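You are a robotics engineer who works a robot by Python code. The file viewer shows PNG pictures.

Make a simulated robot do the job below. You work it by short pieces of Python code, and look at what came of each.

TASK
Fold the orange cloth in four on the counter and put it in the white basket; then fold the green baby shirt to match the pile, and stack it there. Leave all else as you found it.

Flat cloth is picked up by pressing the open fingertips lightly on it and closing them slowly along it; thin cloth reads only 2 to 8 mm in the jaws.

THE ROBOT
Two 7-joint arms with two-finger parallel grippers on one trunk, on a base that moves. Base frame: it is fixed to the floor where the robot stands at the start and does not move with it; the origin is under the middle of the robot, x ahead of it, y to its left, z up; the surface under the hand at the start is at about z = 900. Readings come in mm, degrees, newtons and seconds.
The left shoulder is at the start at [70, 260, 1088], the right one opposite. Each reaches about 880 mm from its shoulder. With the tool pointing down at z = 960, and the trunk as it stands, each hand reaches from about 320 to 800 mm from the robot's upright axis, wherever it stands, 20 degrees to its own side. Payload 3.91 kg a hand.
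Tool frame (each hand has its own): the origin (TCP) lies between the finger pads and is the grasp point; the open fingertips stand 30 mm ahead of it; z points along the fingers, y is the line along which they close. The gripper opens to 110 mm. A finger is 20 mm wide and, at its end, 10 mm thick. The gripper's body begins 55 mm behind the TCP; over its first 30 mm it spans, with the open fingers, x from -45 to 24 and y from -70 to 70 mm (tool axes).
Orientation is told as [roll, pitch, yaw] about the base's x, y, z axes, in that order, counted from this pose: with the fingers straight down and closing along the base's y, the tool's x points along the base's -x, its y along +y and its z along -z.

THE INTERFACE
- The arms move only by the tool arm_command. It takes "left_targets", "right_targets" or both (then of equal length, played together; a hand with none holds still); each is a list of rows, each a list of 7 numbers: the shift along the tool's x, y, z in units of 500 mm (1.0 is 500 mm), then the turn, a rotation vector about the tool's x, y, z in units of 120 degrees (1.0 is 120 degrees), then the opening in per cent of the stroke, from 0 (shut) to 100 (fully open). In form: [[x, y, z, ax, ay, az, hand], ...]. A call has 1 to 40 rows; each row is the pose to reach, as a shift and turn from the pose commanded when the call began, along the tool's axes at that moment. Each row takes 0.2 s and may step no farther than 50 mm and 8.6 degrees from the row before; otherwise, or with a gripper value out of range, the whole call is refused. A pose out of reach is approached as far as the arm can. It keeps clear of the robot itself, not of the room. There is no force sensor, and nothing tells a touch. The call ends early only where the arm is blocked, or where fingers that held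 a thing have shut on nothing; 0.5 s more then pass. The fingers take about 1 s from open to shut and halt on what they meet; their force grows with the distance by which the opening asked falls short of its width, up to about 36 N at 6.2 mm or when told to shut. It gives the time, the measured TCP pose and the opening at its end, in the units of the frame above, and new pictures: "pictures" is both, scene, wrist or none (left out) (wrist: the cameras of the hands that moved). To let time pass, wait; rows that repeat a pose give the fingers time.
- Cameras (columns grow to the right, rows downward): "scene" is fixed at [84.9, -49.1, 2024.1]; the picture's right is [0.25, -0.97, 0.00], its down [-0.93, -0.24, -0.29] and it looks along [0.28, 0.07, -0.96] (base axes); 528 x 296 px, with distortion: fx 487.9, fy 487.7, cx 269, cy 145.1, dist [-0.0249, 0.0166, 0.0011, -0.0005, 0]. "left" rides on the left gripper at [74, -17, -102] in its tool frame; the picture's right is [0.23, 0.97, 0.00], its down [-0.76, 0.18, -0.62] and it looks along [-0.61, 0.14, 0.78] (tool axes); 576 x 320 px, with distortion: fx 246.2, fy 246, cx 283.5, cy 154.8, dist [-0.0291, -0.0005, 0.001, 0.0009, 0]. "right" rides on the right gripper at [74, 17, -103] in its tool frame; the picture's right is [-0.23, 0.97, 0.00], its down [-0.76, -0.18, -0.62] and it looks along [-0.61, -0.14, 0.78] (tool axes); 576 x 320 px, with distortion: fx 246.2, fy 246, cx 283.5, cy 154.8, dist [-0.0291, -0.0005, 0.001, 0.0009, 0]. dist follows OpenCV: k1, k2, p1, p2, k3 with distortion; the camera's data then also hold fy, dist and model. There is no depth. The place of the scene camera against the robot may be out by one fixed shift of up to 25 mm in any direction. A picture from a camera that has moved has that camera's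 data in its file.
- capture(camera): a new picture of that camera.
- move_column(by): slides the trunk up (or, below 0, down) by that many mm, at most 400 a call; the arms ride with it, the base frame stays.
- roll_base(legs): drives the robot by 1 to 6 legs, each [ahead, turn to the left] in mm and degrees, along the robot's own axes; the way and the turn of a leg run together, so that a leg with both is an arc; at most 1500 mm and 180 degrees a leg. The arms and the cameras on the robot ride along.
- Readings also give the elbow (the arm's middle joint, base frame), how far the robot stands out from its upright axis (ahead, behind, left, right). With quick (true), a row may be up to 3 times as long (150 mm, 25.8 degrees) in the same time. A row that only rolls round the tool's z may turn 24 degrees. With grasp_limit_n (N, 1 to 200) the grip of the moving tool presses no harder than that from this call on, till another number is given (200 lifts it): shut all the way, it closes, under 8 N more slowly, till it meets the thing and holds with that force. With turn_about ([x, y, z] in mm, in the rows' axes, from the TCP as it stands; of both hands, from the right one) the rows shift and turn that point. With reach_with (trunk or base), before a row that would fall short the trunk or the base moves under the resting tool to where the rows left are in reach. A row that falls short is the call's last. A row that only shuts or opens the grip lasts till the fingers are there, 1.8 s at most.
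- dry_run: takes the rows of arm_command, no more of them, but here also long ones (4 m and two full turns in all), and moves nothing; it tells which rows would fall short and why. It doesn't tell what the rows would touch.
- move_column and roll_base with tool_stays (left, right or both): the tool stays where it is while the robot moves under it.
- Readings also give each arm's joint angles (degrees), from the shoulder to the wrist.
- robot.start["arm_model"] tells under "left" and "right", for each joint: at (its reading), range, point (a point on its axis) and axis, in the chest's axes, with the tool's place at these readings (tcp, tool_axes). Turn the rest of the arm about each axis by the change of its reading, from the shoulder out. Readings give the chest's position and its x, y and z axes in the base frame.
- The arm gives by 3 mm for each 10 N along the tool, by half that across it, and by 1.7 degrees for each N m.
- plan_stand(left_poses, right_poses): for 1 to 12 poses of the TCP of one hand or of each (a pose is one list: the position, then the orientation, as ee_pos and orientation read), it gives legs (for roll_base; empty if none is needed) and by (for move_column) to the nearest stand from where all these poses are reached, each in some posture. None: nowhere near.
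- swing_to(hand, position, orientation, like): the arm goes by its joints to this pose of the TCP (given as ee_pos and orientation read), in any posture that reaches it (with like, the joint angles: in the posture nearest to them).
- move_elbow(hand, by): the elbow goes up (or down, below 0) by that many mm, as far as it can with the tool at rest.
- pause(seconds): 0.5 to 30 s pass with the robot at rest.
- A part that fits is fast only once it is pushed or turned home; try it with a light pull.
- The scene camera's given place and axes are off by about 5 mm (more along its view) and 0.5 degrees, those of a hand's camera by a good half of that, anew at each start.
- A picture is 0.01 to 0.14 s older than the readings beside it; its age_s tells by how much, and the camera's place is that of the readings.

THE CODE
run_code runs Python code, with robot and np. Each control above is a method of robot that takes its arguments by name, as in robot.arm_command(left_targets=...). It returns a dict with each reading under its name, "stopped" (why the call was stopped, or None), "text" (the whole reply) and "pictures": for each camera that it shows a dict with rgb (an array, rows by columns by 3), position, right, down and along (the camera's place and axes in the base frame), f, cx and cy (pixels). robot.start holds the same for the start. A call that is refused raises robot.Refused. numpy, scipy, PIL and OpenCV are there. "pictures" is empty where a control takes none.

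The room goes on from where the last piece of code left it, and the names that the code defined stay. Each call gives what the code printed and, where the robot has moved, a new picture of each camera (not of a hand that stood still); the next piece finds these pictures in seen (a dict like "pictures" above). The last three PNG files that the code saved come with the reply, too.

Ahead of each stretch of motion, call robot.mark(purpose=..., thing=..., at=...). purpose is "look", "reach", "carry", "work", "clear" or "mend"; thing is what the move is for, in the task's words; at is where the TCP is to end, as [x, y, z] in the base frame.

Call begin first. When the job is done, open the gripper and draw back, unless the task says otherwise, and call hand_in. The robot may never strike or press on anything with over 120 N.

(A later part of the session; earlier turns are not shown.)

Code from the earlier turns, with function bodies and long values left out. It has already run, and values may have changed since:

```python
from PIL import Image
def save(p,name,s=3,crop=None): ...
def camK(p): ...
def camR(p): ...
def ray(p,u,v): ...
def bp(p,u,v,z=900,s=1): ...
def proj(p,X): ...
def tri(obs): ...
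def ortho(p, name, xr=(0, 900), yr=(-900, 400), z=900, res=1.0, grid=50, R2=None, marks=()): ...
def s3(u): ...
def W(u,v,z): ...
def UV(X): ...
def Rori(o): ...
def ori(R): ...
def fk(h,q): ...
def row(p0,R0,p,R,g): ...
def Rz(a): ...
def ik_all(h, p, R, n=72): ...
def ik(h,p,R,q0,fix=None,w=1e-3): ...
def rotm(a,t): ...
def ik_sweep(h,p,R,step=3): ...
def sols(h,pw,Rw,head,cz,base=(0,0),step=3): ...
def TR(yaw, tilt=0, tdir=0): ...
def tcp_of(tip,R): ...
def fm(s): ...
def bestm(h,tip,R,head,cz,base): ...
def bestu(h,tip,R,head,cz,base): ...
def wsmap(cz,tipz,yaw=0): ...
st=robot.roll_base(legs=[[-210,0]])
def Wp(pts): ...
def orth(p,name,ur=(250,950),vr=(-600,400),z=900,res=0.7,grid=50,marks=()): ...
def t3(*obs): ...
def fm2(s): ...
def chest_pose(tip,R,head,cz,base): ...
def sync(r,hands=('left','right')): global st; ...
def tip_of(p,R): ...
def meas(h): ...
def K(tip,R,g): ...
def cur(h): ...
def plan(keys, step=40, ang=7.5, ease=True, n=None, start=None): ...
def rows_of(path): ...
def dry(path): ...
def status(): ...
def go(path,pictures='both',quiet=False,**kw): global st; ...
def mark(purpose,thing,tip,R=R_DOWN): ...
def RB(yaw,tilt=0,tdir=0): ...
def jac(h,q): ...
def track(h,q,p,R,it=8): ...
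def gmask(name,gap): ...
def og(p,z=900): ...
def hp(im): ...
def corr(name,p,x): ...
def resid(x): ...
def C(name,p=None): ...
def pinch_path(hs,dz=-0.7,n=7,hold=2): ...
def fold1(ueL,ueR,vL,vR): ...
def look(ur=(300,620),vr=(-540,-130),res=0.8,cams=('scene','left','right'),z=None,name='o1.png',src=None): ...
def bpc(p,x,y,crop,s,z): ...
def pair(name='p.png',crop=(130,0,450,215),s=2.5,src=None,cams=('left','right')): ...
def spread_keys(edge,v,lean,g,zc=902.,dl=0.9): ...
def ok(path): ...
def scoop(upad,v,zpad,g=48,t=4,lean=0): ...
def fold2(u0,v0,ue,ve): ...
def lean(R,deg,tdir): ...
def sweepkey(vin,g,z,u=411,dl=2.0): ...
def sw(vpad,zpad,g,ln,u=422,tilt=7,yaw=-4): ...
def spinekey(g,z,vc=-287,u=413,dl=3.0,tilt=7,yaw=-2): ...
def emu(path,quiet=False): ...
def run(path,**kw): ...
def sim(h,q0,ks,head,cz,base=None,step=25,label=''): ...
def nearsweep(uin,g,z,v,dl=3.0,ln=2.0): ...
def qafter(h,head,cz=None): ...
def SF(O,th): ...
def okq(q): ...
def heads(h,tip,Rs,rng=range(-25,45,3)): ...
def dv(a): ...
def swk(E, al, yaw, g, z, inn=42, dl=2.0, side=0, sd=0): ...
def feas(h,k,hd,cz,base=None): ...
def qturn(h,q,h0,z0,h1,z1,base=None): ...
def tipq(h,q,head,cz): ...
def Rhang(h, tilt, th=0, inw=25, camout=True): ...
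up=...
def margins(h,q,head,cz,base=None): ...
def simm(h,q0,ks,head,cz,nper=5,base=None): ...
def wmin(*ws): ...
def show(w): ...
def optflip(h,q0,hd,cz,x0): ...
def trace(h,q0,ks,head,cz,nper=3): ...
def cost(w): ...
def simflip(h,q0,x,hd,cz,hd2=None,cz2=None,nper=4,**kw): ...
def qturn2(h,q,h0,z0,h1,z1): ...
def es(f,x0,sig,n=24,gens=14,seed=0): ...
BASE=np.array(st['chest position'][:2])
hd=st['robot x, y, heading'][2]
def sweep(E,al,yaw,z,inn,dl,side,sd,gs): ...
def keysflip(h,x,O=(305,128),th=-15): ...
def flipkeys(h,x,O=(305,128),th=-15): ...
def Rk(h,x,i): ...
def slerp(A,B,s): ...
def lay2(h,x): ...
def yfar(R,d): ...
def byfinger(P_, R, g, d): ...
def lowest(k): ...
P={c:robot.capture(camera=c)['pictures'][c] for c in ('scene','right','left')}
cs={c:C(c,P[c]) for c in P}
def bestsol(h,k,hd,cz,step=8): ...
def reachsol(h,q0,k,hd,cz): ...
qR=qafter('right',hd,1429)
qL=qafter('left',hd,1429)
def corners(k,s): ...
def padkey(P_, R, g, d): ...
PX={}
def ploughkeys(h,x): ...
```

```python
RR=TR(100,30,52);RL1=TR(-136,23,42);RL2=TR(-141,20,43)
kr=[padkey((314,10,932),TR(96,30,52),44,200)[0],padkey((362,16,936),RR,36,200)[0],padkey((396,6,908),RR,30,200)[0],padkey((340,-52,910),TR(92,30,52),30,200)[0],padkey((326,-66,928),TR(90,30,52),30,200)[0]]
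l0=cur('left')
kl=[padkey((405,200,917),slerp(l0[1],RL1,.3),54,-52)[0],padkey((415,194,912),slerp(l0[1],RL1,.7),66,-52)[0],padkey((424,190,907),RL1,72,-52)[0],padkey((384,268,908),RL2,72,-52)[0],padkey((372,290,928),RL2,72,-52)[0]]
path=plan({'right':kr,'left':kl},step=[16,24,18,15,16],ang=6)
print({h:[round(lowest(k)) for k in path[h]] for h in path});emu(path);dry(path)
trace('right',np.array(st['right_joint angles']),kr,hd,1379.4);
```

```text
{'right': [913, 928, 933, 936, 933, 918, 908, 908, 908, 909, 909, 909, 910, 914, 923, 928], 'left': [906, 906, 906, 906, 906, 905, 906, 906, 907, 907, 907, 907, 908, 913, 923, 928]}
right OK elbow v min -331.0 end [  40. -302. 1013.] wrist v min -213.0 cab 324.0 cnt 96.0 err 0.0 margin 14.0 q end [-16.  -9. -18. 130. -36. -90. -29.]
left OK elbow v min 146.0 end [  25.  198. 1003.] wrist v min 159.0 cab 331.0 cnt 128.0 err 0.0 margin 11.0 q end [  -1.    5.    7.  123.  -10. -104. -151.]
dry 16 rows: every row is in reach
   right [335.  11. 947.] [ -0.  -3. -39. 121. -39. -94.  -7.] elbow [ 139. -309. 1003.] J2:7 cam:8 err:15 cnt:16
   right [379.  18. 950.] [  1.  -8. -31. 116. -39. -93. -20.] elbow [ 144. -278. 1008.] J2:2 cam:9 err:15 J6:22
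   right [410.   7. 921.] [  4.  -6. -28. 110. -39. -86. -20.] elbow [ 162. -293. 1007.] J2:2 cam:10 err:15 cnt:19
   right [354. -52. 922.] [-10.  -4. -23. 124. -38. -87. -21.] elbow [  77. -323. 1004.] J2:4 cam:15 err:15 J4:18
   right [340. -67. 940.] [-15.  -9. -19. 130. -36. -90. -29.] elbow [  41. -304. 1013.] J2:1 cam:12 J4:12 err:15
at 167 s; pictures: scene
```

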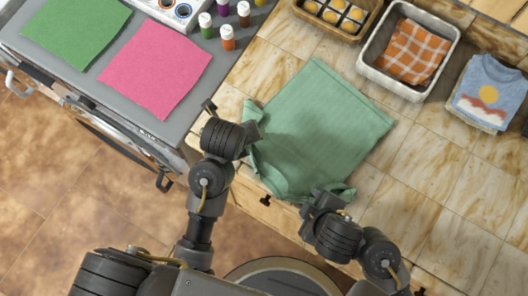

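```python
mark('work','green baby shirt',kr[-1][0],kr[-1][1])
run(path,pictures='both')
def views(crop=(195,45,415,235),ur=(260,700),vr=(-180,360)):
    global P,cs
    P={c:robot.capture(camera=c)['pictures'][c] for c in ('scene','right','left')};cs={c:C(c,P[c]) for c in P}
    Image.fromarray(orth(cs['scene'],None,ur,vr,905,0.55,50)).save('o1.png')
    save(np.hstack([P[c]['rgb'] for c in ('left','right')]),'p.png',1.5)
views()
```

```text
t 170.9 stopped None base [-35.6, -110.3, -4.2] cz 1378.8
  left tip [348.3 316.7 932. ] cmd [349.2 317.9 932.5] ori [-1.4, 19.8, -158.0] gap 71.6 q [  -1    6    6  123   -9 -104 -150] elbow [  22.  200. 1002.]
  right tip [339.5 -66.7 939.8] cmd [340.2 -67.  939.6] ori [-19.1, -23.1, 76.9] gap 30.0 q [-15  -8 -20 130 -32 -91 -31] elbow [  43. -308. 1011.]
at 171 s; pictures: scene, right, left, o1.png, p.png
```

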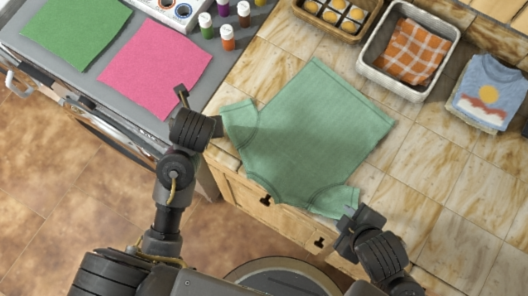

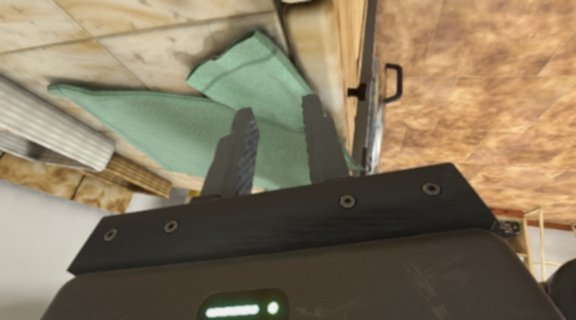

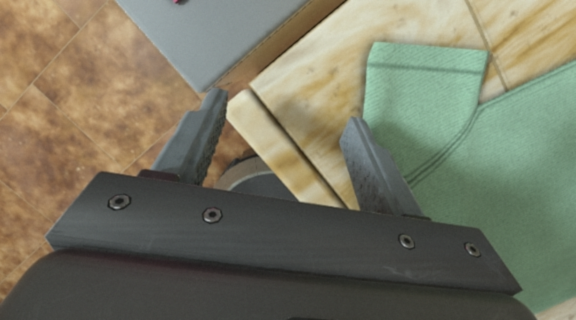

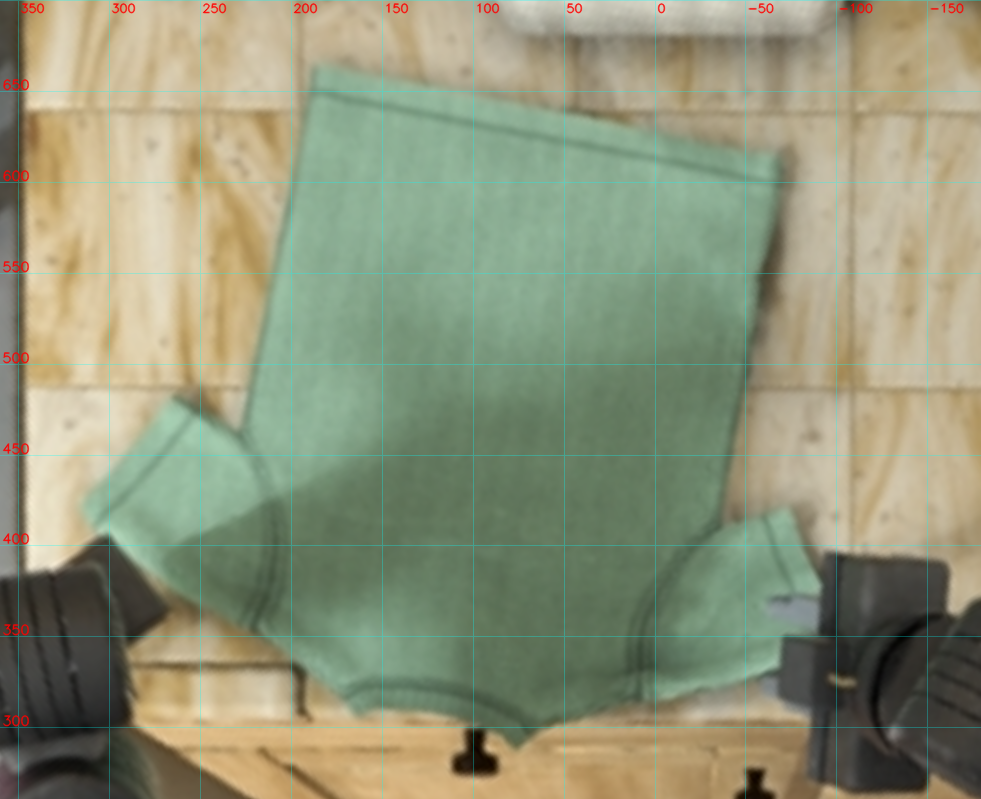

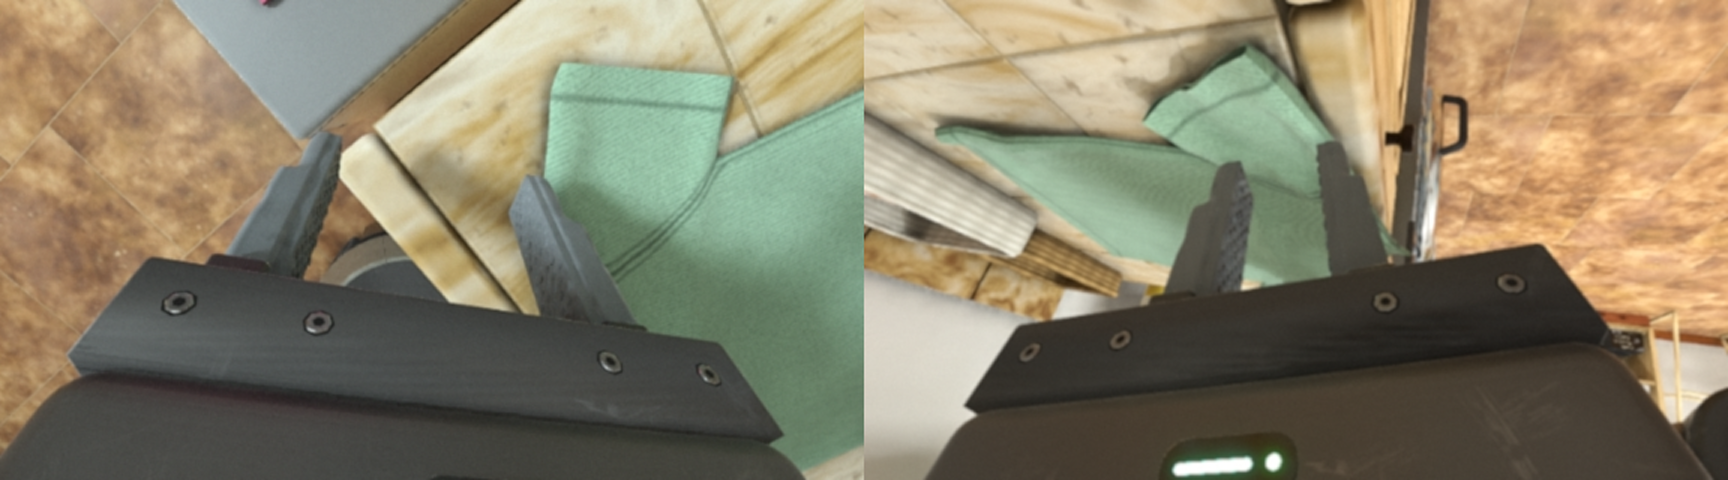

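```python
O,th=(291,121),-10.4;S=SF(O,th)
for nm,ab in dict(tipL=(93,217),tipR=(93,-217),cuffL=(163,170),cuffR=(163,-170),uaL=(150,134),uaR=(150,-134),hemL=(356,134),hemR=(356,-134),colL=(0,48),colR=(0,-48)).items(): print(nm,np.round(S(*ab,0)[:2]),end='; ')
print()
def lst(h,k,hd,cz,step=12,mn=0):
    return [(x['q'].round().astype(int).tolist(),round(min(margins(h,x['q'],hd,cz).values()))) for x in sols(h,tcp_of(k[0],k[1]),k[1],hd,cz,BASE,step=step) if min(margins(h,x['q'],hd,cz).values())>mn]
for yaw in (th,th+180):
  for tl in (5,12):
    for ab in ((98,-197,901),(98,-75,980),(98,30,910)):
        print(round(yaw),tl,ab,lst('left',K(S(*ab),TR(yaw,tl,th),0),hd,1429))
```

```text
tipL [422. 318.]; tipR [ 343. -109.]; cuffL [482. 259.]; cuffR [421. -76.]; uaL [463. 226.]; uaR [414. -38.]; hemL [665. 189.]; hemR [617. -75.]; colL [300. 168.]; colR [282.  74.]; 
-10 5 (98, -197, 901) [([64, -9, -109, 89, -73, -30, 165], 5)]
-10 5 (98, -75, 980) []
-10 5 (98, 30, 910) [([70, 24, -108, 101, -64, -27, 141], 12)]
-10 12 (98, -197, 901) [([18, -2, -78, 96, 59, -99, -3], 3), ([15, -1, -72, 98, 40, -98, 9], 4), ([12, 0, -65, 100, 21, -97, 21], 5), ([9, -1, -58, 100, 2, -96, 33], 6), ([7, -3, -50, 100, -18, -97, 45], 5), ([6, -6, -44, 99, -37, -97, 57], 4), ([5, -9, -37, 97, -56, -99, 69], 1), ([58, -6, -103, 93, -79, -44, 165], 1)]
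-10 12 (98, -75, 980) []
-10 12 (98, 30, 910) [([8, 8, -37, 106, 55, -100, -39], 2), ([3, 4, -27, 108, 32, -98, -27], 4), ([1, 0, -16, 109, 8, -98, -15], 4), ([0, -6, -6, 109, -15, -98, -3], 4), ([71, 26, -114, 106, -55, -35, 141], 6)]
170 5 (98, -197, 901) [([10, -5, -56, 96, 12, -102, -159], 5), ([7, -7, -48, 96, -8, -102, -147], 3), ([64, -9, -109, 89, -73, -30, -15], 7), ([23, -5, -80, 89, 73, -108, 165], 5)]
170 5 (98, -75, 980) []
170 5 (98, 30, 910) [([70, 24, -108, 101, -64, -27, -39], 12), ([16, 11, -47, 101, 64, -110, 141], 5), ([10, 7, -33, 103, 38, -106, 153], 9), ([6, 1, -21, 105, 13, -105, 165], 5)]
170 12 (98, -197, 901) [([12, 0, -65, 100, 21, -97, -159], 10), ([9, -1, -58, 100, 2, -96, -147], 9), ([7, -3, -50, 100, -18, -97, -135], 7), ([6, -6, -44, 99, -37, -97, -123], 4), ([5, -9, -37, 97, -56, -99, -111], 1), ([58, -6, -103, 93, -79, -44, -15], 1), ([23, -3, -85, 93, 79, -102, 165], 1)]
170 12 (98, -75, 980) []
170 12 (98, 30, 910) [([71, 26, -114, 106, -55, -35, -39], 6), ([8, 8, -37, 106, 55, -100, 141], 15), ([3, 4, -27, 108, 32, -98, 153], 14), ([1, 0, -16, 109, 8, -98, 165], 5)]
at 171 s; pictures: none, as the robot has not moved
```

```python
def sk(a,b_in,g,z,s,yaw,tilt,dl=2.5,td=None):
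    # sweep key on side s (+1 left, -1 right): inner finger's face at lateral b_in, lowest point near z
    ang=min(4.5,np.degrees(dl/(g+10)))
    R=lean(TR(yaw,tilt,th if td is None else td),ang,th-90*s)
    return K(S(a,b_in+s*g/2,z+10*np.sin(np.radians(tilt))),R,g/1.1)
def foldkeys(h,s,x,land=152):
    near=h=='left';a,bi=(100,171) if near else (334,91)
    yaw=th if near else th+180
    g=56;k0=sk(a,s*bi,g,900,s,yaw,x[0]);k1=sk(a,s*bi,5,900,s,yaw,x[0])
    be=(land-(bi+3))*s-(0 if near else 8*s);bm=(s*(bi+3)+be)/2;H=78 if near else 26
    return [up(k0,45),k0,k1,K(S(a,bm,903+H),TR(yaw+x[7],x[1],th+x[2]),0),K(S(a,be,915),TR(yaw,x[3],th),0),K(S(a,be-s*55,912),TR(yaw,x[3],th),45)]
qL=np.array(st['left_joint angles']);qR=np.array(st['right_joint angles'])
def seqL(x):
    return [K((372,130,1000),TR(x[6],x[4],x[5]),50)]+foldkeys('left',-1,x)
x0=np.array([14,27,0,18, 28,0,-70,0.])
f=lambda x:2*cost(simm('left',qL,seqL(x),hd,1429,4)[1])+np.sum(((x-x0)/np.array([2,8,25,6,15,50,40,10]))**2)
b=es(f,x0,[2,6,15,4,10,25,20,6],n=32,gens=14);xl=b[1];print(round(b[0]),xl.round());trace('left',qL,seqL(xl),hd,1429)
def seqR(x):
    return [K((480,-75,990),TR(x[6],x[4],x[5]),40)]+foldkeys('right',-1,x)
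x0=np.array([6,8,0,6, 20,40,130,0.])
f=lambda x:2*cost(simm('right',qR,seqR(x),hd,1429,4)[1])+np.sum(((x-x0)/np.array([2,8,25,6,15,50,40,10]))**2)
b=es(f,x0,[2,6,15,4,10,25,20,6],n=32,gens=14);xr=b[1];print(round(b[0]),xr.round());trace('right',qR,seqR(xr),hd,1429);
```

```text
44 [ 20.  30.  24.  10.  26.  -7. -69.   5.]
   left [ 372.  130. 1000.] [ -7.  -4. -11. 130.  -3. -98. -71.] elbow [   2.  119. 1051.] J2:6 J6:8 J4:12 cam:13
   left [353. -93. 948.] [  12.    1.  -60.  109.  -14. -100.   51.] elbow [ 108.  153. 1062.] cam:1 J2:10 J4:13 J6:14
   left [353. -93. 903.] [ 14.   3. -65. 102. -14. -92.  56.] elbow [ 114.  170. 1064.] cam:3 J2:11 err:15 J6:15
   left [358. -68. 903.] [ 14.   5. -64. 104. -14. -93.  55.] elbow [ 113.  184. 1065.] cam:9 J2:13 err:15 J6:22
   left [376.  28. 981.] [  19.   16.  -63.  121.  -14. -102.   59.] elbow [ 122.  261. 1083.] cam:6 J6:13 err:15 J2:17
   left [393. 125. 915.] [   2.   -2.  -14.  108.   -1. -100.   -8.] elbow [  55.  140. 1052.] cam:2 J2:8 J6:14 err:15
   left [403. 179. 912.] [   3.   -4.   -4.  106.   -1. -100.  -18.] elbow [  67.  138. 1054.] cam:2 J2:6 J6:15 err:15
46 [  6.   8.  -1.  25.  36.  29. 143.   0.]
   right [480. -75. 990.] [ 13.  11. -34. 116. -49. -84. -44.] elbow [ 244. -382. 1070.] J2:3 cam:10 J4:13 err:15
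   right [598. -56. 946.] [ 37.  -9.  -8.  61. -58. -95. -87.] elbow [ 351. -235. 1149.] J2:-1 cam:12 err:15 J6:17
   right [598. -56. 901.] [ 38.  -5. -19.  54. -50. -83. -87.] elbow [ 361. -255. 1150.] J2:5 err:15 cam:21 J6:21
   right [603. -31. 901.] [ 40.  -6. -22.  51. -47. -79. -88.] elbow [ 368. -245. 1159.] J2:8 err:15 cam:21 J5:30
   right [607. -10. 929.] [ 44. -10. -25.  48. -45. -84. -87.] elbow [ 377. -218. 1181.] J2:5 err:15 cam:21 J6:31
   right [610.  12. 915.] [ 43.  -6. -53.  54. -30. -77. -79.] elbow [ 374. -232. 1171.] J2:5 err:15 cam:20 J6:32
   right [620.  66. 912.] [ 51. -17. -57.  31. -22. -67. -83.] elbow [ 372. -159. 1218.] J2:-1 err:15 J4:16 cam:26
at 171 s; pictures: none, as the robot has not moved
```

```python
mark('reach','green baby shirt',seqL(xl)[1][0],seqL(xl)[1][1])
r=robot.move_column(by=49);sync(r);status();cz=st['chest position'][2]
xl=np.array([17,30,20,12,27,-7,-69,4.]);xr=np.array([6,10,0,18,34,29,140,0.])
full=plan({'left':seqL(xl),'right':seqR(xr)},step=48,ang=8.3,ease=False)
print(len(full['left']));emu(full);dry({h:full[h][:40] for h in full})
```

```text
t 172.4 stopped None base [-35.6, -110.3, -4.2] cz 1428.0
  left tip [348.4 316.9 981.1] cmd [348.4 316.9 981.1] ori [-1.5, 19.8, -158.0] gap 71.6 q [  -1    6    6  123   -9 -104 -150] elbow [  22.  200. 1052.]
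  right tip [339.7 -66.6 989.2] cmd [339.7 -66.6 989.2] ori [-19.2, -23.1, 77.0] gap 30.0 q [-15  -7 -21 130 -30 -91 -31] elbow [  45. -311. 1059.]
28
left OK elbow v min 114.0 end [  62.  131. 1053.] wrist v min -89.0 cab 295.0 cnt 141.0 err 0.0 margin 7.0 q end [  2.  -5.  -2. 107.  -3. -98. -18.]
right OK elbow v min -349.0 end [ 376. -146. 1234.] wrist v min -210.0 cab 147.0 cnt 106.0 err 0.0 margin 4.0 q end [ 53. -19. -46.  24. -21. -66. -92.]
dry 28 rows: left hand would fall short: row 14, 15, 16, 17, 18, 19, 20 (row 14: the arm would meet the robot's body; short by 29.0 mm and 6.0 degrees; another posture of the arm reaches the last pose; with reach_with the robot looks for a place from which the rows are in reach)
at 172 s; pictures: scene, right, left
```

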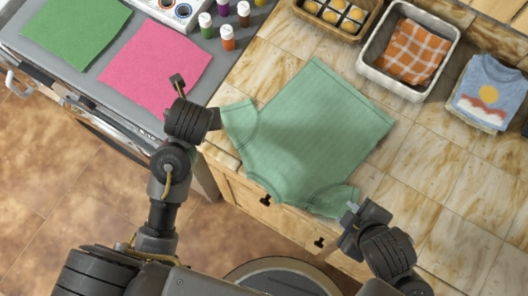

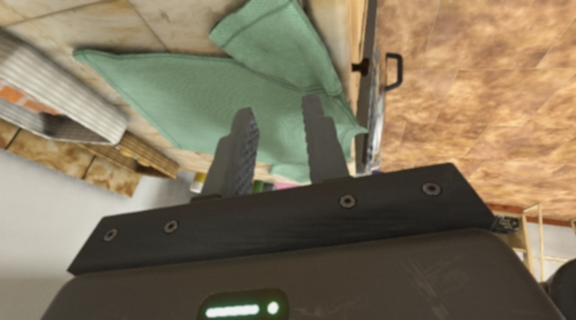

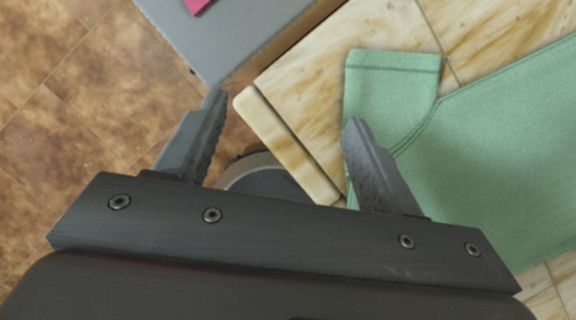

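```python
import re
def rotk(k,dh):
    c=np.r_[BASE,0];Q=Rz(-dh);return K(UV(Q@(W(*k[0])-c)+c),Q@k[1],k[2])
def dryk(keys,dh=0,full=False,step=45):
    path=plan({h:[rotk(k,dh) for k in keys[h]] for h in keys},step=step,ang=8.3,ease=False)
    n=len(next(iter(path.values())));idx=np.unique(np.round(np.linspace(0,n-1,min(n,40))).astype(int))
    t=robot.dry_run(**rows_of({h:[path[h][i] for i in idx] for h in path}))['text']
    return 'ok' if 'every row is in reach' in t else f'[{len(idx)}] '+(t if full else re.sub(r'; (another|with|no ).*?\)',')',t))
for dh in (0,-8,-16):
    for tl in (8,14,22):
        for yaw in (th,th-170):
            k0=sk(100,-171,56,900,-1,yaw,tl)
            ks=[K((380,130,975),TR(-70 if yaw>-90 else -160,24,-7),50),K(k0[0]+[0,20,35],TR(yaw,max(tl,16),th),50),k0]
            print(dh,tl,round(yaw),dryk({'left':ks},dh))
```

```text
0 8 -10 [18] left hand would fall short: row 16, 17, 18 (row 16: the arm would meet the other arm; short by 9.0 mm and 3.0 degrees; the last pose is in reach with the trunk moved by -250.0 mm)
0 8 -180 [11] left hand would fall short: row 9, 10, 11 (row 9: the arm would meet the other arm; short by 4.0 mm and 0.0 degrees; the last pose is in reach with the trunk moved by -250.0 mm)
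0 14 -10 [18] left hand would fall short: row 16, 17, 18 (row 16: the arm would meet the other arm; short by 5.0 mm and 1.0 degrees; the last pose is in reach with the trunk moved by -250.0 mm)
0 14 -180 [10] left hand would fall short: row 9, 10 (row 9: the arm would meet the other arm; short by 29.0 mm and 4.0 degrees; the last pose is in reach with the trunk moved by -250.0 mm)
0 22 -10 [18] left hand would fall short: row 17, 18 (row 17: the arm would meet the other arm; short by 28.0 mm and 8.0 degrees; the last pose is in reach with the trunk moved by -250.0 mm)
0 22 -180 [10] left hand would fall short: row 9, 10 (row 9: the arm would meet the other arm; short by 27.0 mm and 3.0 degrees; the last pose is in reach with the trunk moved by -250.0 mm)
-8 8 -10 [19] left hand would fall short: row 19 (row 19: the arm would meet the other arm; short by 32.0 mm and 7.0 degrees; the last pose is in reach with the trunk moved by -100.0 mm)
-8 8 -180 [9] left hand would fall short: row 9 (row 9: the arm would meet the other arm; short by 32.0 mm and 6.0 degrees; the last pose is in reach with the trunk moved by -100.0 mm)
-8 14 -10 [19] left hand would fall short: row 19 (row 19: the arm would meet the other arm; short by 32.0 mm and 2.0 degrees; the last pose is in reach with the trunk moved by -100.0 mm)
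-8 14 -180 [9] left hand would fall short: row 9 (row 9: the arm would meet the other arm; short by 32.0 mm and 2.0 degrees; the last pose is in reach with the trunk moved by -100.0 mm)
-8 22 -10 [19] left hand would fall short: row 19 (row 19: the arm would meet the other arm; short by 29.0 mm and 1.0 degrees; the last pose is in reach with the trunk moved by -100.0 mm)
-8 22 -180 [9] left hand would fall short: row 9 (row 9: the arm would meet the other arm; short by 29.0 mm and 2.0 degrees; the last pose is in reach with the trunk moved by -100.0 mm)
-16 8 -10 ok
-16 8 -180 ok
-16 14 -10 ok
-16 14 -180 ok
-16 22 -10 ok
-16 22 -180 ok
at 172 s; pictures: scene
```

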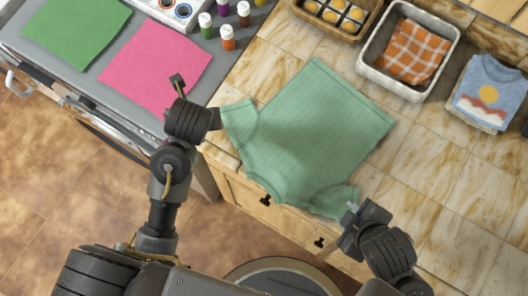

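```python
kRs=seqR(xr)[:3]
for dh in (0,-6):
    for tl in (8,14,20):
        for yaw in (th,th-30,th-170):
            k0=sk(100,-171,56,900,-1,yaw,tl)
            ks=[K((380,130,975),TR(-70 if yaw>-90 else -160,24,-7),50),K(k0[0]+[0,20,35],TR(yaw,max(tl,16),th),50),k0]
            print(dh,tl,round(yaw),dryk({'left':ks,'right':kRs},dh))
```

```text
0 8 -10 ok
0 8 -40 ok
0 8 -180 ok
0 14 -10 ok
0 14 -40 ok
0 14 -180 ok
0 20 -10 ok
0 20 -40 ok
0 20 -180 ok
-6 8 -10 [19] right hand would fall short: row 15, 16, 17, 18, 19 (row 15: the arm would meet the robot's body; short by 21.0 mm and 5.0 degrees)
-6 8 -40 [17] right hand would fall short: row 14, 15, 16, 17 (row 14: the arm would meet the robot's body; short by 11.0 mm and 3.0 degrees)
-6 8 -180 [14] right hand would fall short: row 11, 12, 13, 14 (row 11: the arm would meet the robot's body; short by 31.0 mm and 8.0 degrees)
-6 14 -10 [19] right hand would fall short: row 15, 16, 17, 18, 19 (row 15: the arm would meet the robot's body; short by 21.0 mm and 5.0 degrees)
-6 14 -40 [17] left hand would fall short: row 14 (row 14: the arm would meet the robot's body; short by 19.0 mm and 2.0 degrees; the last pose is in reach with the trunk moved by -450.0 mm)
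right hand would fall short: row 14, 15, 16, 17 (row 14: the arm would meet the robot's body; short by 11.0 mm and 3.0 degrees)
-6 14 -180 [14] right hand would fall short: row 11, 12, 13, 14 (row 11: the arm would meet the robot's body; short by 31.0 mm and 8.0 degrees)
-6 20 -10 [18] right hand would fall short: row 14, 15, 16, 17, 18 (row 14: the arm would meet the robot's body; short by 20.0 mm and 5.0 degrees)
-6 20 -40 [17] right hand would fall short: row 14, 15, 16, 17 (row 14: the arm would meet the robot's body; short by 11.0 mm and 3.0 degrees)
-6 20 -180 [14] right hand would fall short: row 11, 12, 13, 14 (row 11: the arm would meet the robot's body; short by 31.0 mm and 8.0 degrees)
at 172 s; pictures: scene
```

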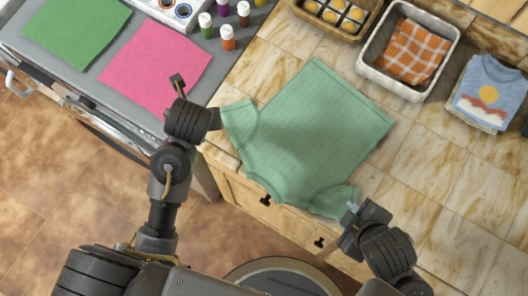

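```python
def seqs(tl,tm,te,td=15,H=70,yw=0,trm=10,tre=18,stroke=55):
    k0=sk(100,-171,56,900,-1,th,tl)
    L=foldkeys('left',-1,np.array([tl,tm,td,te,0,0,0,yw]));L[3]=K(np.r_[L[3][0][:2],903+H],L[3][1],0)
    L=[K((380,130,975),TR(-70,24,-7),50),K(k0[0]+[0,16,30],TR(th,max(tl,16),th),50)]+L[1:]
    R=seqR(np.array([6,trm,0,tre,34,29,140,0.]))
    return {'left':L,'right':R}
for a in ((10,28,12,15),(10,28,12,-10),(10,22,14,0),(10,32,20,0),(10,28,20,20)):
    print(a,dryk(seqs(*a)))
k=seqs(10,28,12,15);trace('left',np.array(st['left_joint angles']),k['left'],hd,cz);trace('right',np.array(st['right_joint angles']),k['right'],hd,cz);
```

```text
(10, 28, 12, 15) ok
(10, 28, 12, -10) ok
(10, 22, 14, 0) ok
(10, 32, 20, 0) ok
(10, 28, 20, 20) ok
   left [380. 130. 975.] [ -6.  -2. -13. 125.   1. -96. -71.] elbow [   7.  133. 1049.] J2:7 J6:9 cam:13 err:15
   left [353. -77. 932.] [ 11.   2. -60. 108.   4. -99.  34.] elbow [  96.  159. 1058.] cam:3 J2:12 err:15 J6:16
   left [353. -93. 902.] [ 11.  -3. -60.  98.   4. -99.  33.] elbow [ 106.  130. 1062.] cam:3 J2:7 err:15 J6:16
   left [358. -68. 902.] [  12.   -0.  -59.  100.    4. -101.   32.] elbow [ 108.  146. 1061.] cam:1 J2:8 J6:14 err:15
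   left [376.  28. 973.] [ 18.  18. -64. 122.   2. -97.  42.] elbow [ 110.  271. 1081.] cam:1 J2:12 J6:14 err:15
   left [393. 125. 915.] [  2.   1. -20. 109.  12. -99. -15.] elbow [  50.  156. 1051.] cam:3 J2:11 err:15 J6:16
   left [403. 179. 912.] [  3.  -2.  -9. 107.  12. -98. -26.] elbow [  60.  149. 1052.] cam:3 J2:8 err:15 J6:16
   right [480. -75. 990.] [  9.   5. -27. 115. -46. -87. -52.] elbow [ 216. -356. 1060.] J2:3 cam:9 J4:13 err:15
   right [598. -56. 946.] [ 36. -10.  -8.  63. -52. -96. -93.] elbow [ 345. -234. 1144.] J2:-1 cam:13 err:15 J6:17
   right [598. -56. 901.] [ 37.  -6. -18.  56. -46. -85. -92.] elbow [ 355. -253. 1144.] J2:4 err:15 J6:20 cam:23
   right [603. -31. 901.] [ 39.  -7. -20.  52. -43. -81. -93.] elbow [ 362. -243. 1154.] J2:7 err:15 cam:24 J6:31
   right [607. -10. 929.] [ 42. -10. -26.  51. -40. -85. -90.] elbow [ 369. -222. 1170.] J2:5 err:15 cam:23 J6:30
   right [610.  12. 915.] [ 43.  -9. -42.  50. -31. -79. -87.] elbow [ 371. -220. 1173.] J2:5 err:15 cam:21 J6:30
   right [620.  66. 912.] [ 53. -20. -45.  23. -20. -66. -93.] elbow [ 375. -145. 1234.] J2:-3 J4:8 err:15 cam:24
at 172 s; pictures: scene
```

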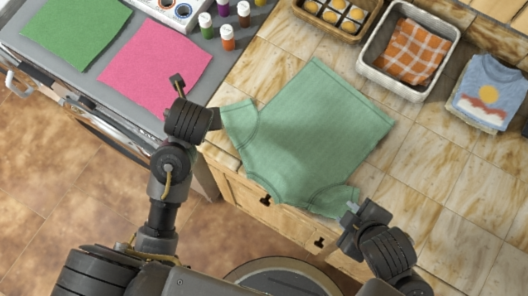

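```python
k=seqs(10,28,14,10)
k['right'][1]=K(k['right'][2][0]+[-4,0,28],TR(th+180,10,th),51)
path=plan({h:k[h][:2] for h in k},step=34,ang=7.8)
run(path,pictures='both')
def look2(cL,cR,z=903,res=0.35,half=80):
    global P,cs
    P={c:robot.capture(camera=c)['pictures'][c] for c in ('scene','right','left')};cs={c:C(c,P[c]) for c in P}
    ims=[]
    for c,ct in (('left',cL),('right',cR)):
        u0,v0=[int(round(x/20)*20) for x in ct[:2]]
        ims.append(orth(cs[c],None,(u0-half,u0+half),(v0-half,v0+half),z,res,20))
    Image.fromarray(np.hstack(ims)).save('o2.png')
look2(cur('left')[0],cur('right')[0],half=100)
```

```text
t 176.9 stopped None base [-35.6, -110.3, -4.2] cz 1427.8
  left tip [352.7 -76.6 931.3] cmd [353.4 -76.8 931.7] ori [-0.1, -16.1, -27.4] gap 55.4 q [ 11   2 -60 108   4 -99  33] elbow [  95.  160. 1058.]
  right tip [594.3 -57.4 929.9] cmd [594.  -56.3 929. ] ori [-0.2, 10.0, 152.7] gap 56.8 q [ 35  -7 -18  64 -50 -92 -89] elbow [ 345. -249. 1137.]
at 177 s; pictures: scene, right, left, o2.png
```

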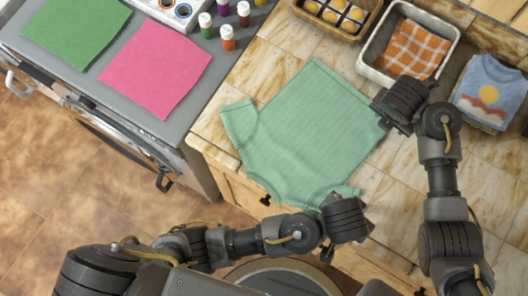

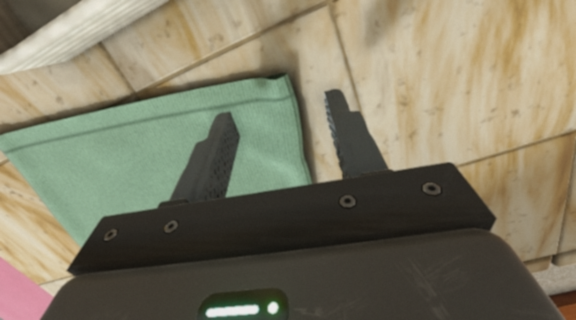

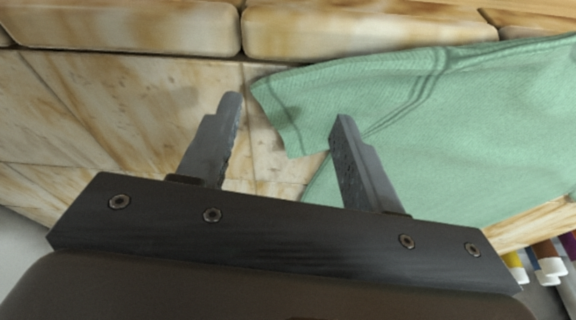

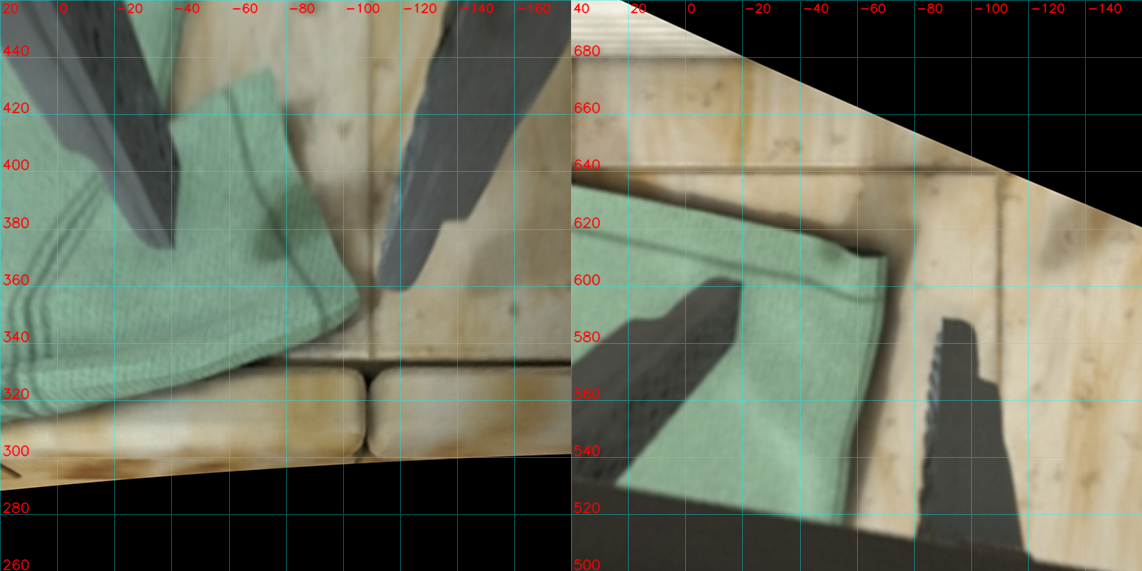

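```python
def skl(g,z=899.6): return sk(104,-166,max(g,5),z,-1,th,10)
def skr(g,z=899.6): return sk(332,-89,max(g,5),z,-1,th+180,6)
path=plan({'left':[K(skl(56)[0]+[0,0,9],skl(56)[1],51),skl(56)],'right':[up(skr(56),9),skr(56)]},step=[12,5],ease=False)
mark('reach','green baby shirt',skl(56)[0],skl(56)[1])
run(path,pictures='wrist');pair()
```

```text
t 178.1 stopped None base [-35.6, -110.3, -4.2] cz 1428.0
  left tip [357.8 -89.  903.2] cmd [358.3 -88.6 901.3] ori [2.2, -10.2, -27.9] gap 55.1 q [ 11  -3 -59  98   4 -99  31] elbow [ 106.  130. 1062.]
  right tip [596.8 -54.9 902.5] cmd [596.4 -54.  900.6] ori [-2.2, 6.2, 152.3] gap 56.8 q [ 36  -6 -18  56 -48 -85 -91] elbow [ 355. -252. 1144.]
at 178 s; pictures: scene, right, left, p.png
```

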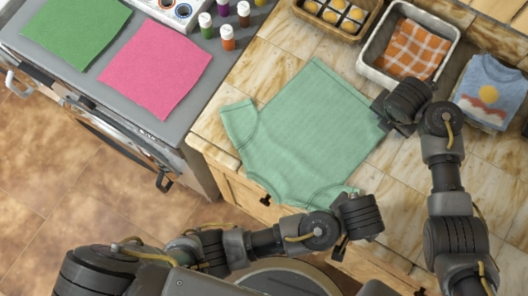

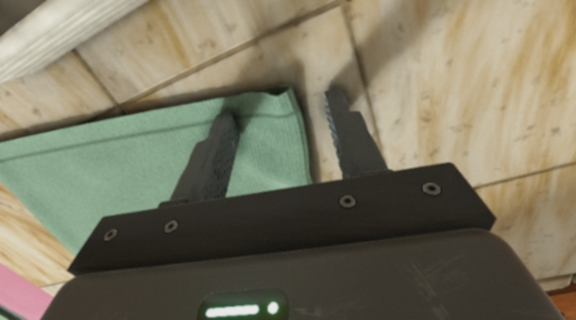

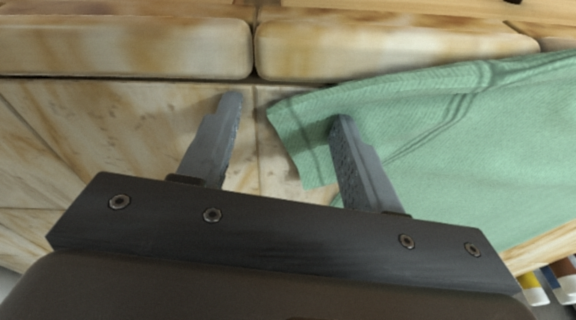

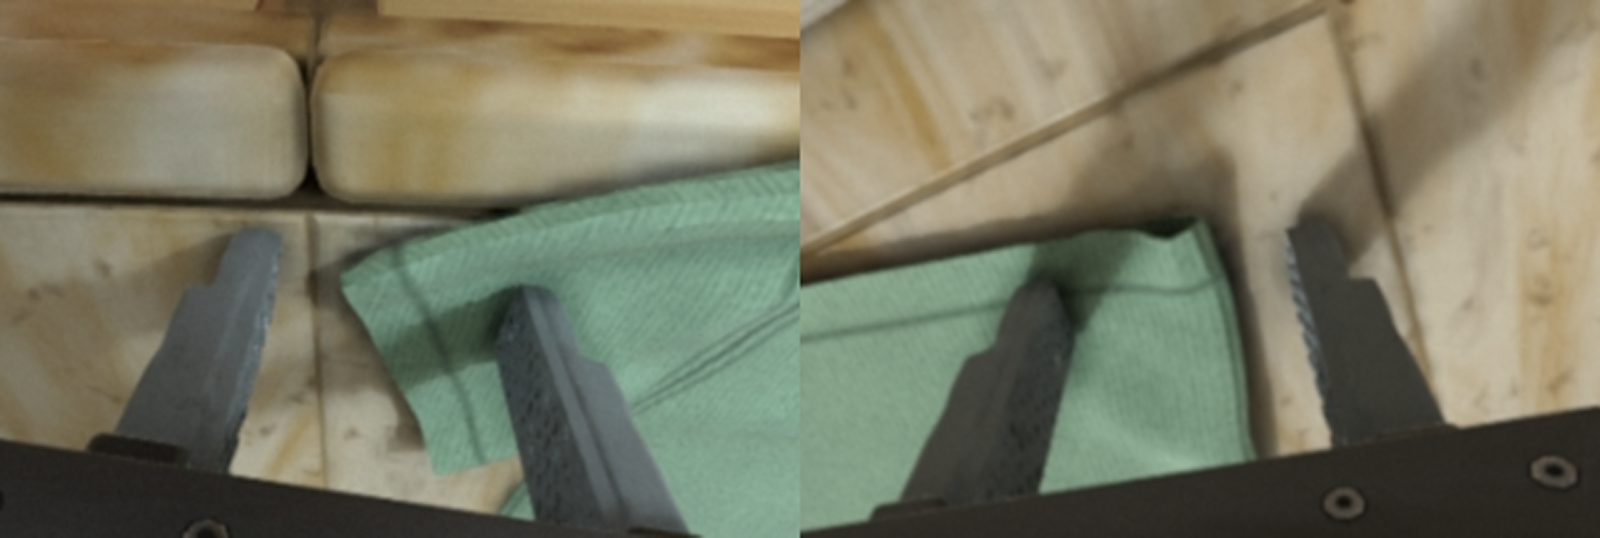

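```python
gs=[51,46,41,36,31,26,21,16,11,6,0,0,0]
path={'left':[K(*skl(g,899.4)[:2],g/1.1) for g in gs],'right':[K(*skr(g,899.4)[:2],g/1.1) for g in gs]}
run(path,pictures='both');pair()
```

```text
t 181.4 stopped None base [-35.6, -110.3, -4.2] cz 1427.8
  left tip [361.9 -64.4 903.5] cmd [362.9 -63.5 901.1] ori [4.5, -9.9, -28.5] gap 3.3 q [  12   -1  -58  100    4 -101   30] elbow [ 108.  145. 1062.]
  right tip [601.5 -30.2 903. ] cmd [601.  -28.9 900.4] ori [-4.9, 6.3, 152.0] gap 3.3 q [ 38  -7 -21  53 -45 -80 -91] elbow [ 362. -244. 1153.]
at 181 s; pictures: scene, right, left, p.png
```

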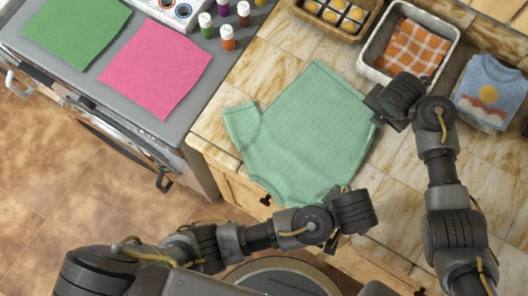

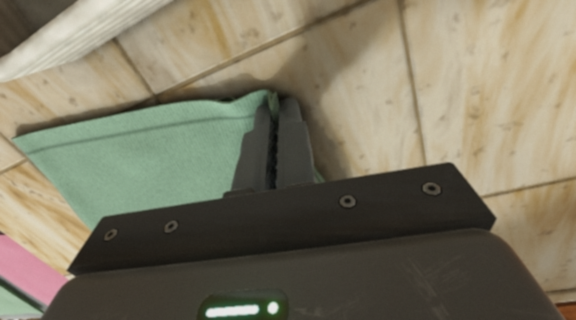

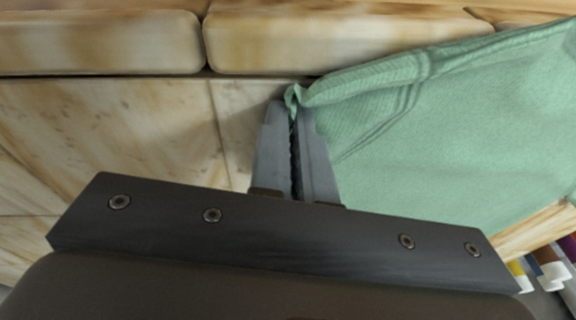

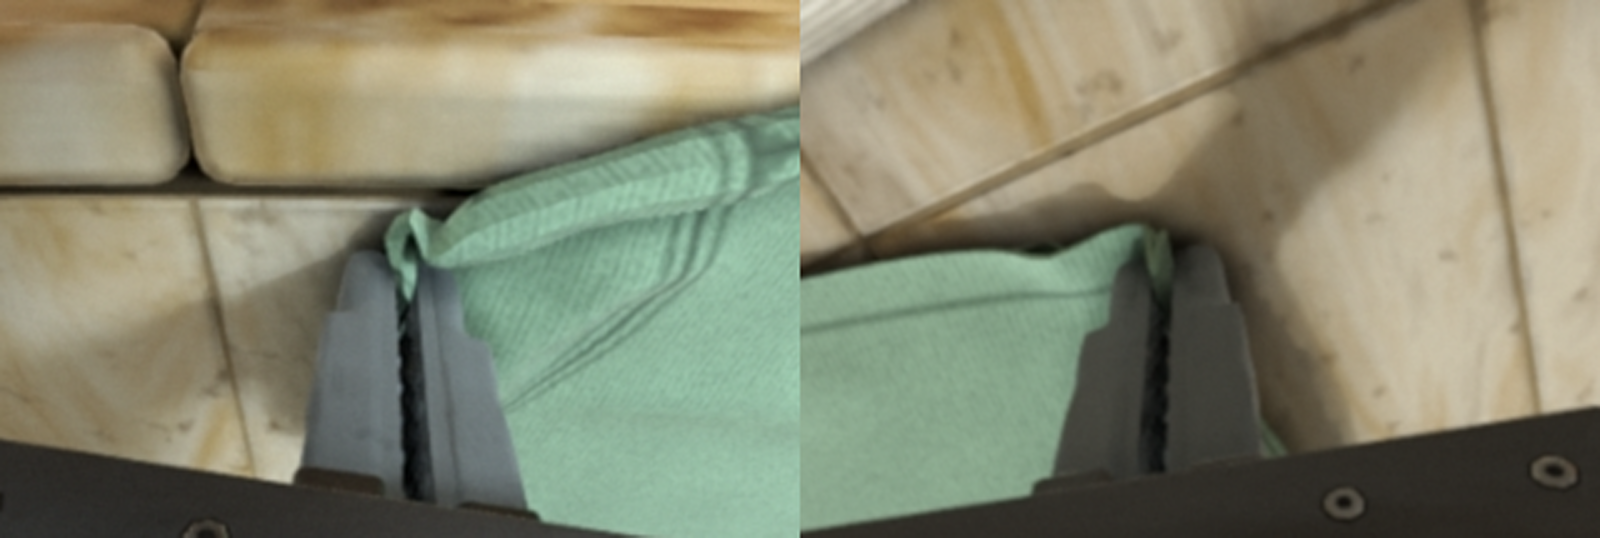

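```python
def shirtview(name='o1.png',cams=('scene',),z=905,ar=(-30,390),br=(-240,240),res=0.55,grid=20):
    # top-down view in the shirt frame (a upward, b to the left)
    global P,cs
    P={c:robot.capture(camera=c)['pictures'][c] for c in ('scene','right','left')};cs={c:C(c,P[c]) for c in P}
    Wf=lambda a,b,zz:None
    t=np.radians(th);A3=W(np.cos(t),np.sin(t),0);B3=W(-np.sin(t),np.cos(t),0);O3=W(O[0],O[1],0)
    ims=[]
    for c in cams:
        p=dict(cs[c]);Q=np.array([A3,B3,[0,0,1.]]);Qw=np.array([W(1,0,0),W(0,1,0),[0,0,1.]]).T
        M=Qw@Q
        p['position']=M@(np.array(p['position'])-O3)
        for k_ in ('right','down','along'): p[k_]=M@np.array(p[k_])
        ims.append(orth(p,None,ar,br,z,res,grid))
    Image.fromarray(np.hstack(ims)).save(name)
shirtview(grid=50)
```

```text
at 182 s; pictures: o1.png
```

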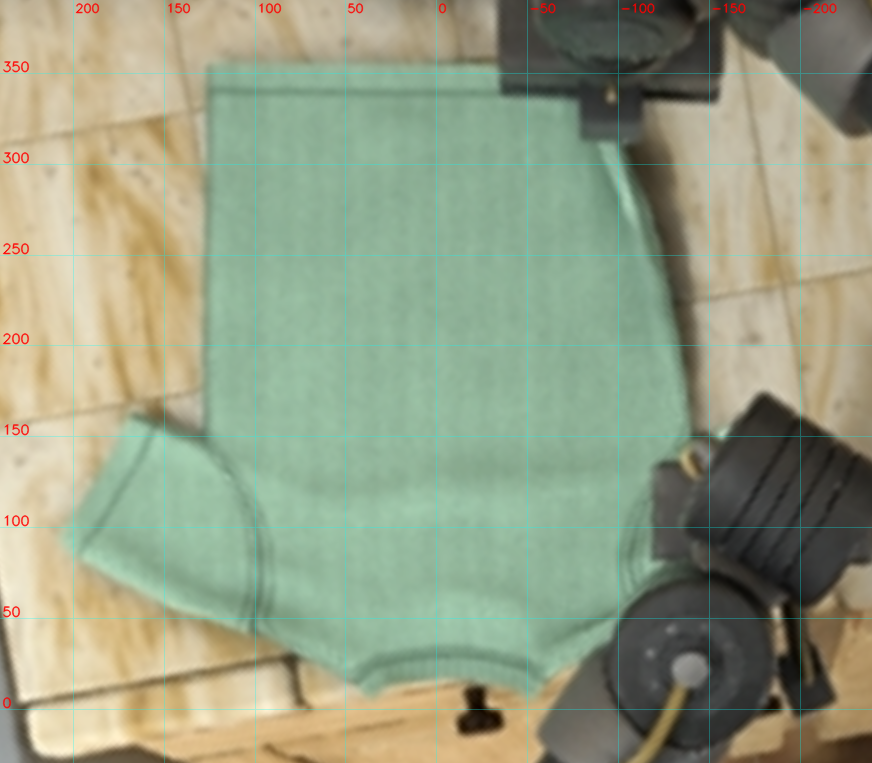

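```python
O=tuple(np.array(S(0,-7,0)[:2]));S=SF(O,th)
def ab(X):
    t=np.radians(th);d=np.array(X[:2])-O;return np.round([d@[np.cos(t),np.sin(t)],d@[-np.sin(t),np.cos(t)],X[2]],1)
print(ab(cur('left')[0]),ab(cur('right')[0]))
kl=[K(S(103,b_,903+h_),TR(th,t_,th+d_),0) for b_,h_,t_,d_ in ((-142,42,21,8),(-76,70,28,12),(-12,50,23,8),(14,14,14,0))]
kr=[K(S(332,b_,903+h_),TR(th+180,t_,th),0) for b_,h_,t_ in ((-82,18,8),(-72,30,11),(-60,26,13),(-57,13,14))]
path=plan({'left':kl,'right':kr},step=20,ang=5)
mark('work','green baby shirt',kl[-1][0],kl[-1][1])
run(path,pictures='both');shirtview(grid=50);save(np.hstack([P[c]['rgb'] for c in ('left','right')]),'p.png',1.5)
```

```text
[ 104.  -161.5  901.1] [332.  -84.5 900.4]
t 184.9 stopped None base [-35.6, -110.3, -4.2] cz 1427.8
  left tip [393.4 108.6 916.6] cmd [393.6 109.3 917. ] ori [0.1, -13.8, -27.4] gap 3.0 q [  1   1 -23 110  12 -97 -12] elbow [  45.  157. 1050.]
  right tip [606.3  -3.  916.9] cmd [606.   -1.9 916. ] ori [-0.1, 14.2, 152.3] gap 3.3 q [ 42  -8 -35  52 -38 -81 -86] elbow [ 370. -227. 1168.]
at 185 s; pictures: scene, right, left, o1.png, p.png
```

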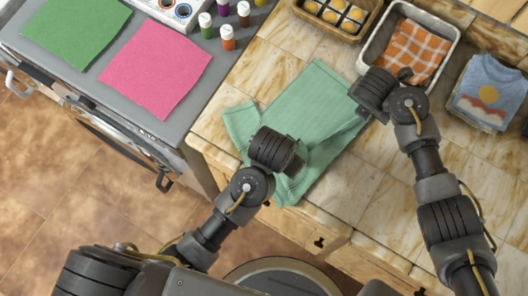

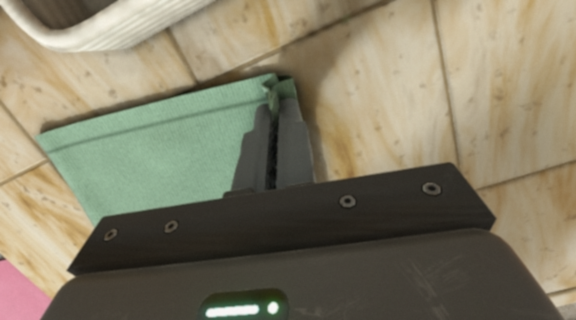

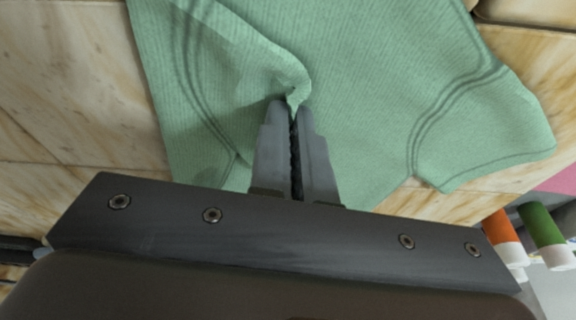

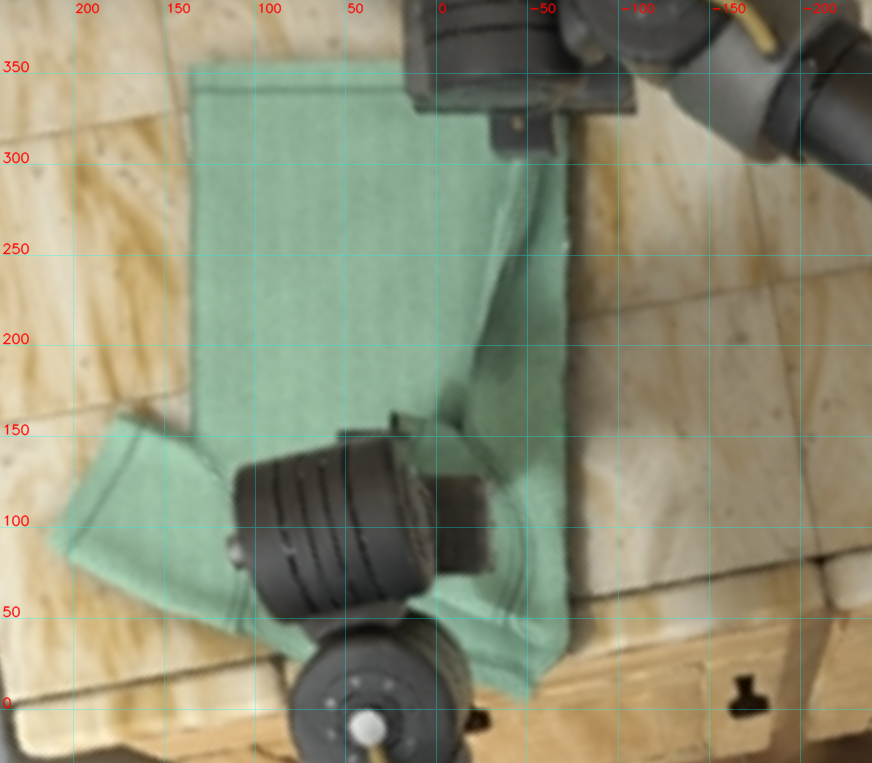

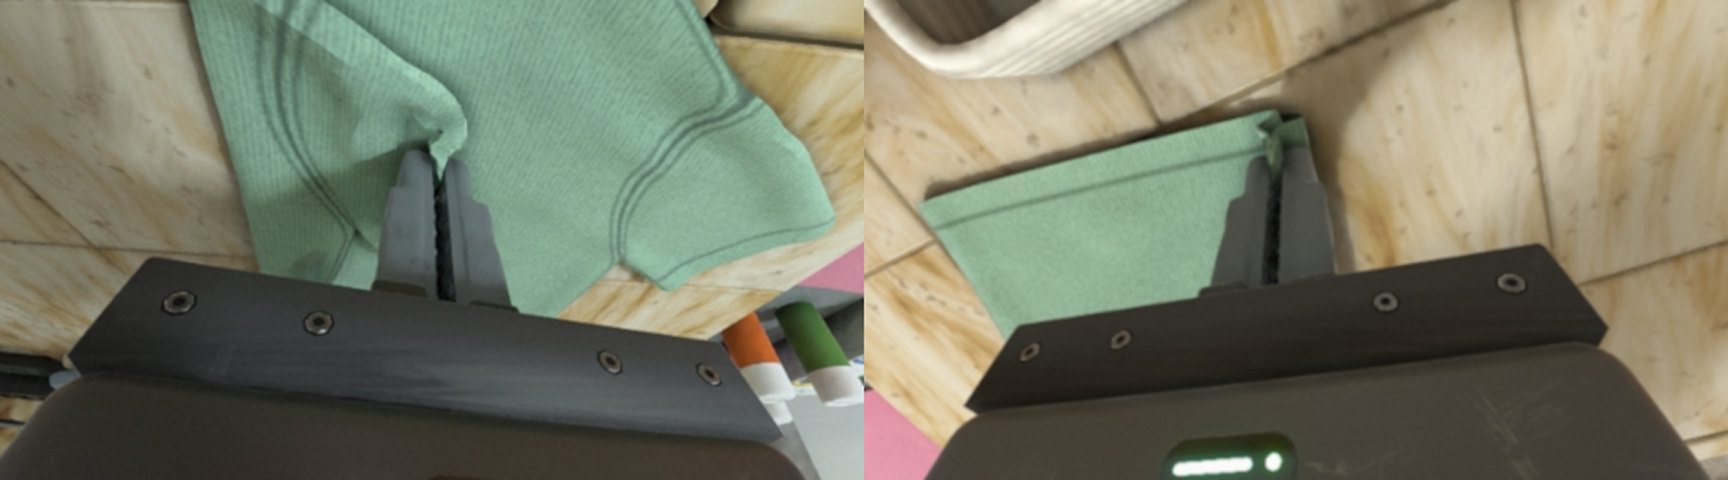

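```python
kl=[K(S(103,14+28+2,913),TR(th,14,th),58/1.1)];kr=[K(S(332,-57+28+2,912),TR(th+180,14,th),58/1.1)]
path=plan({'left':kl,'right':kr},n=5,ease=False)
mark('clear','green baby shirt',kl[-1][0],kl[-1][1])
run(path,pictures='both');shirtview(grid=50);save(np.hstack([P[c]['rgb'] for c in ('left','right')]),'p.png',1.5)
```

```text
t 186.4 stopped None base [-35.6, -110.3, -4.2] cz 1427.8
  left tip [399.  138.5 913. ] cmd [399.  138.8 913. ] ori [-0.1, -13.8, -27.4] gap 58.4 q [  1  -1 -16 109  12 -97 -19] elbow [  47.  148. 1050.]
  right tip [612.5  26.6 913.4] cmd [611.4  27.6 912. ] ori [-0.1, 14.1, 152.3] gap 57.8 q [ 47 -12 -38  41 -33 -76 -87] elbow [ 379. -197. 1194.]
at 186 s; pictures: scene, right, left, o1.png, p.png
```

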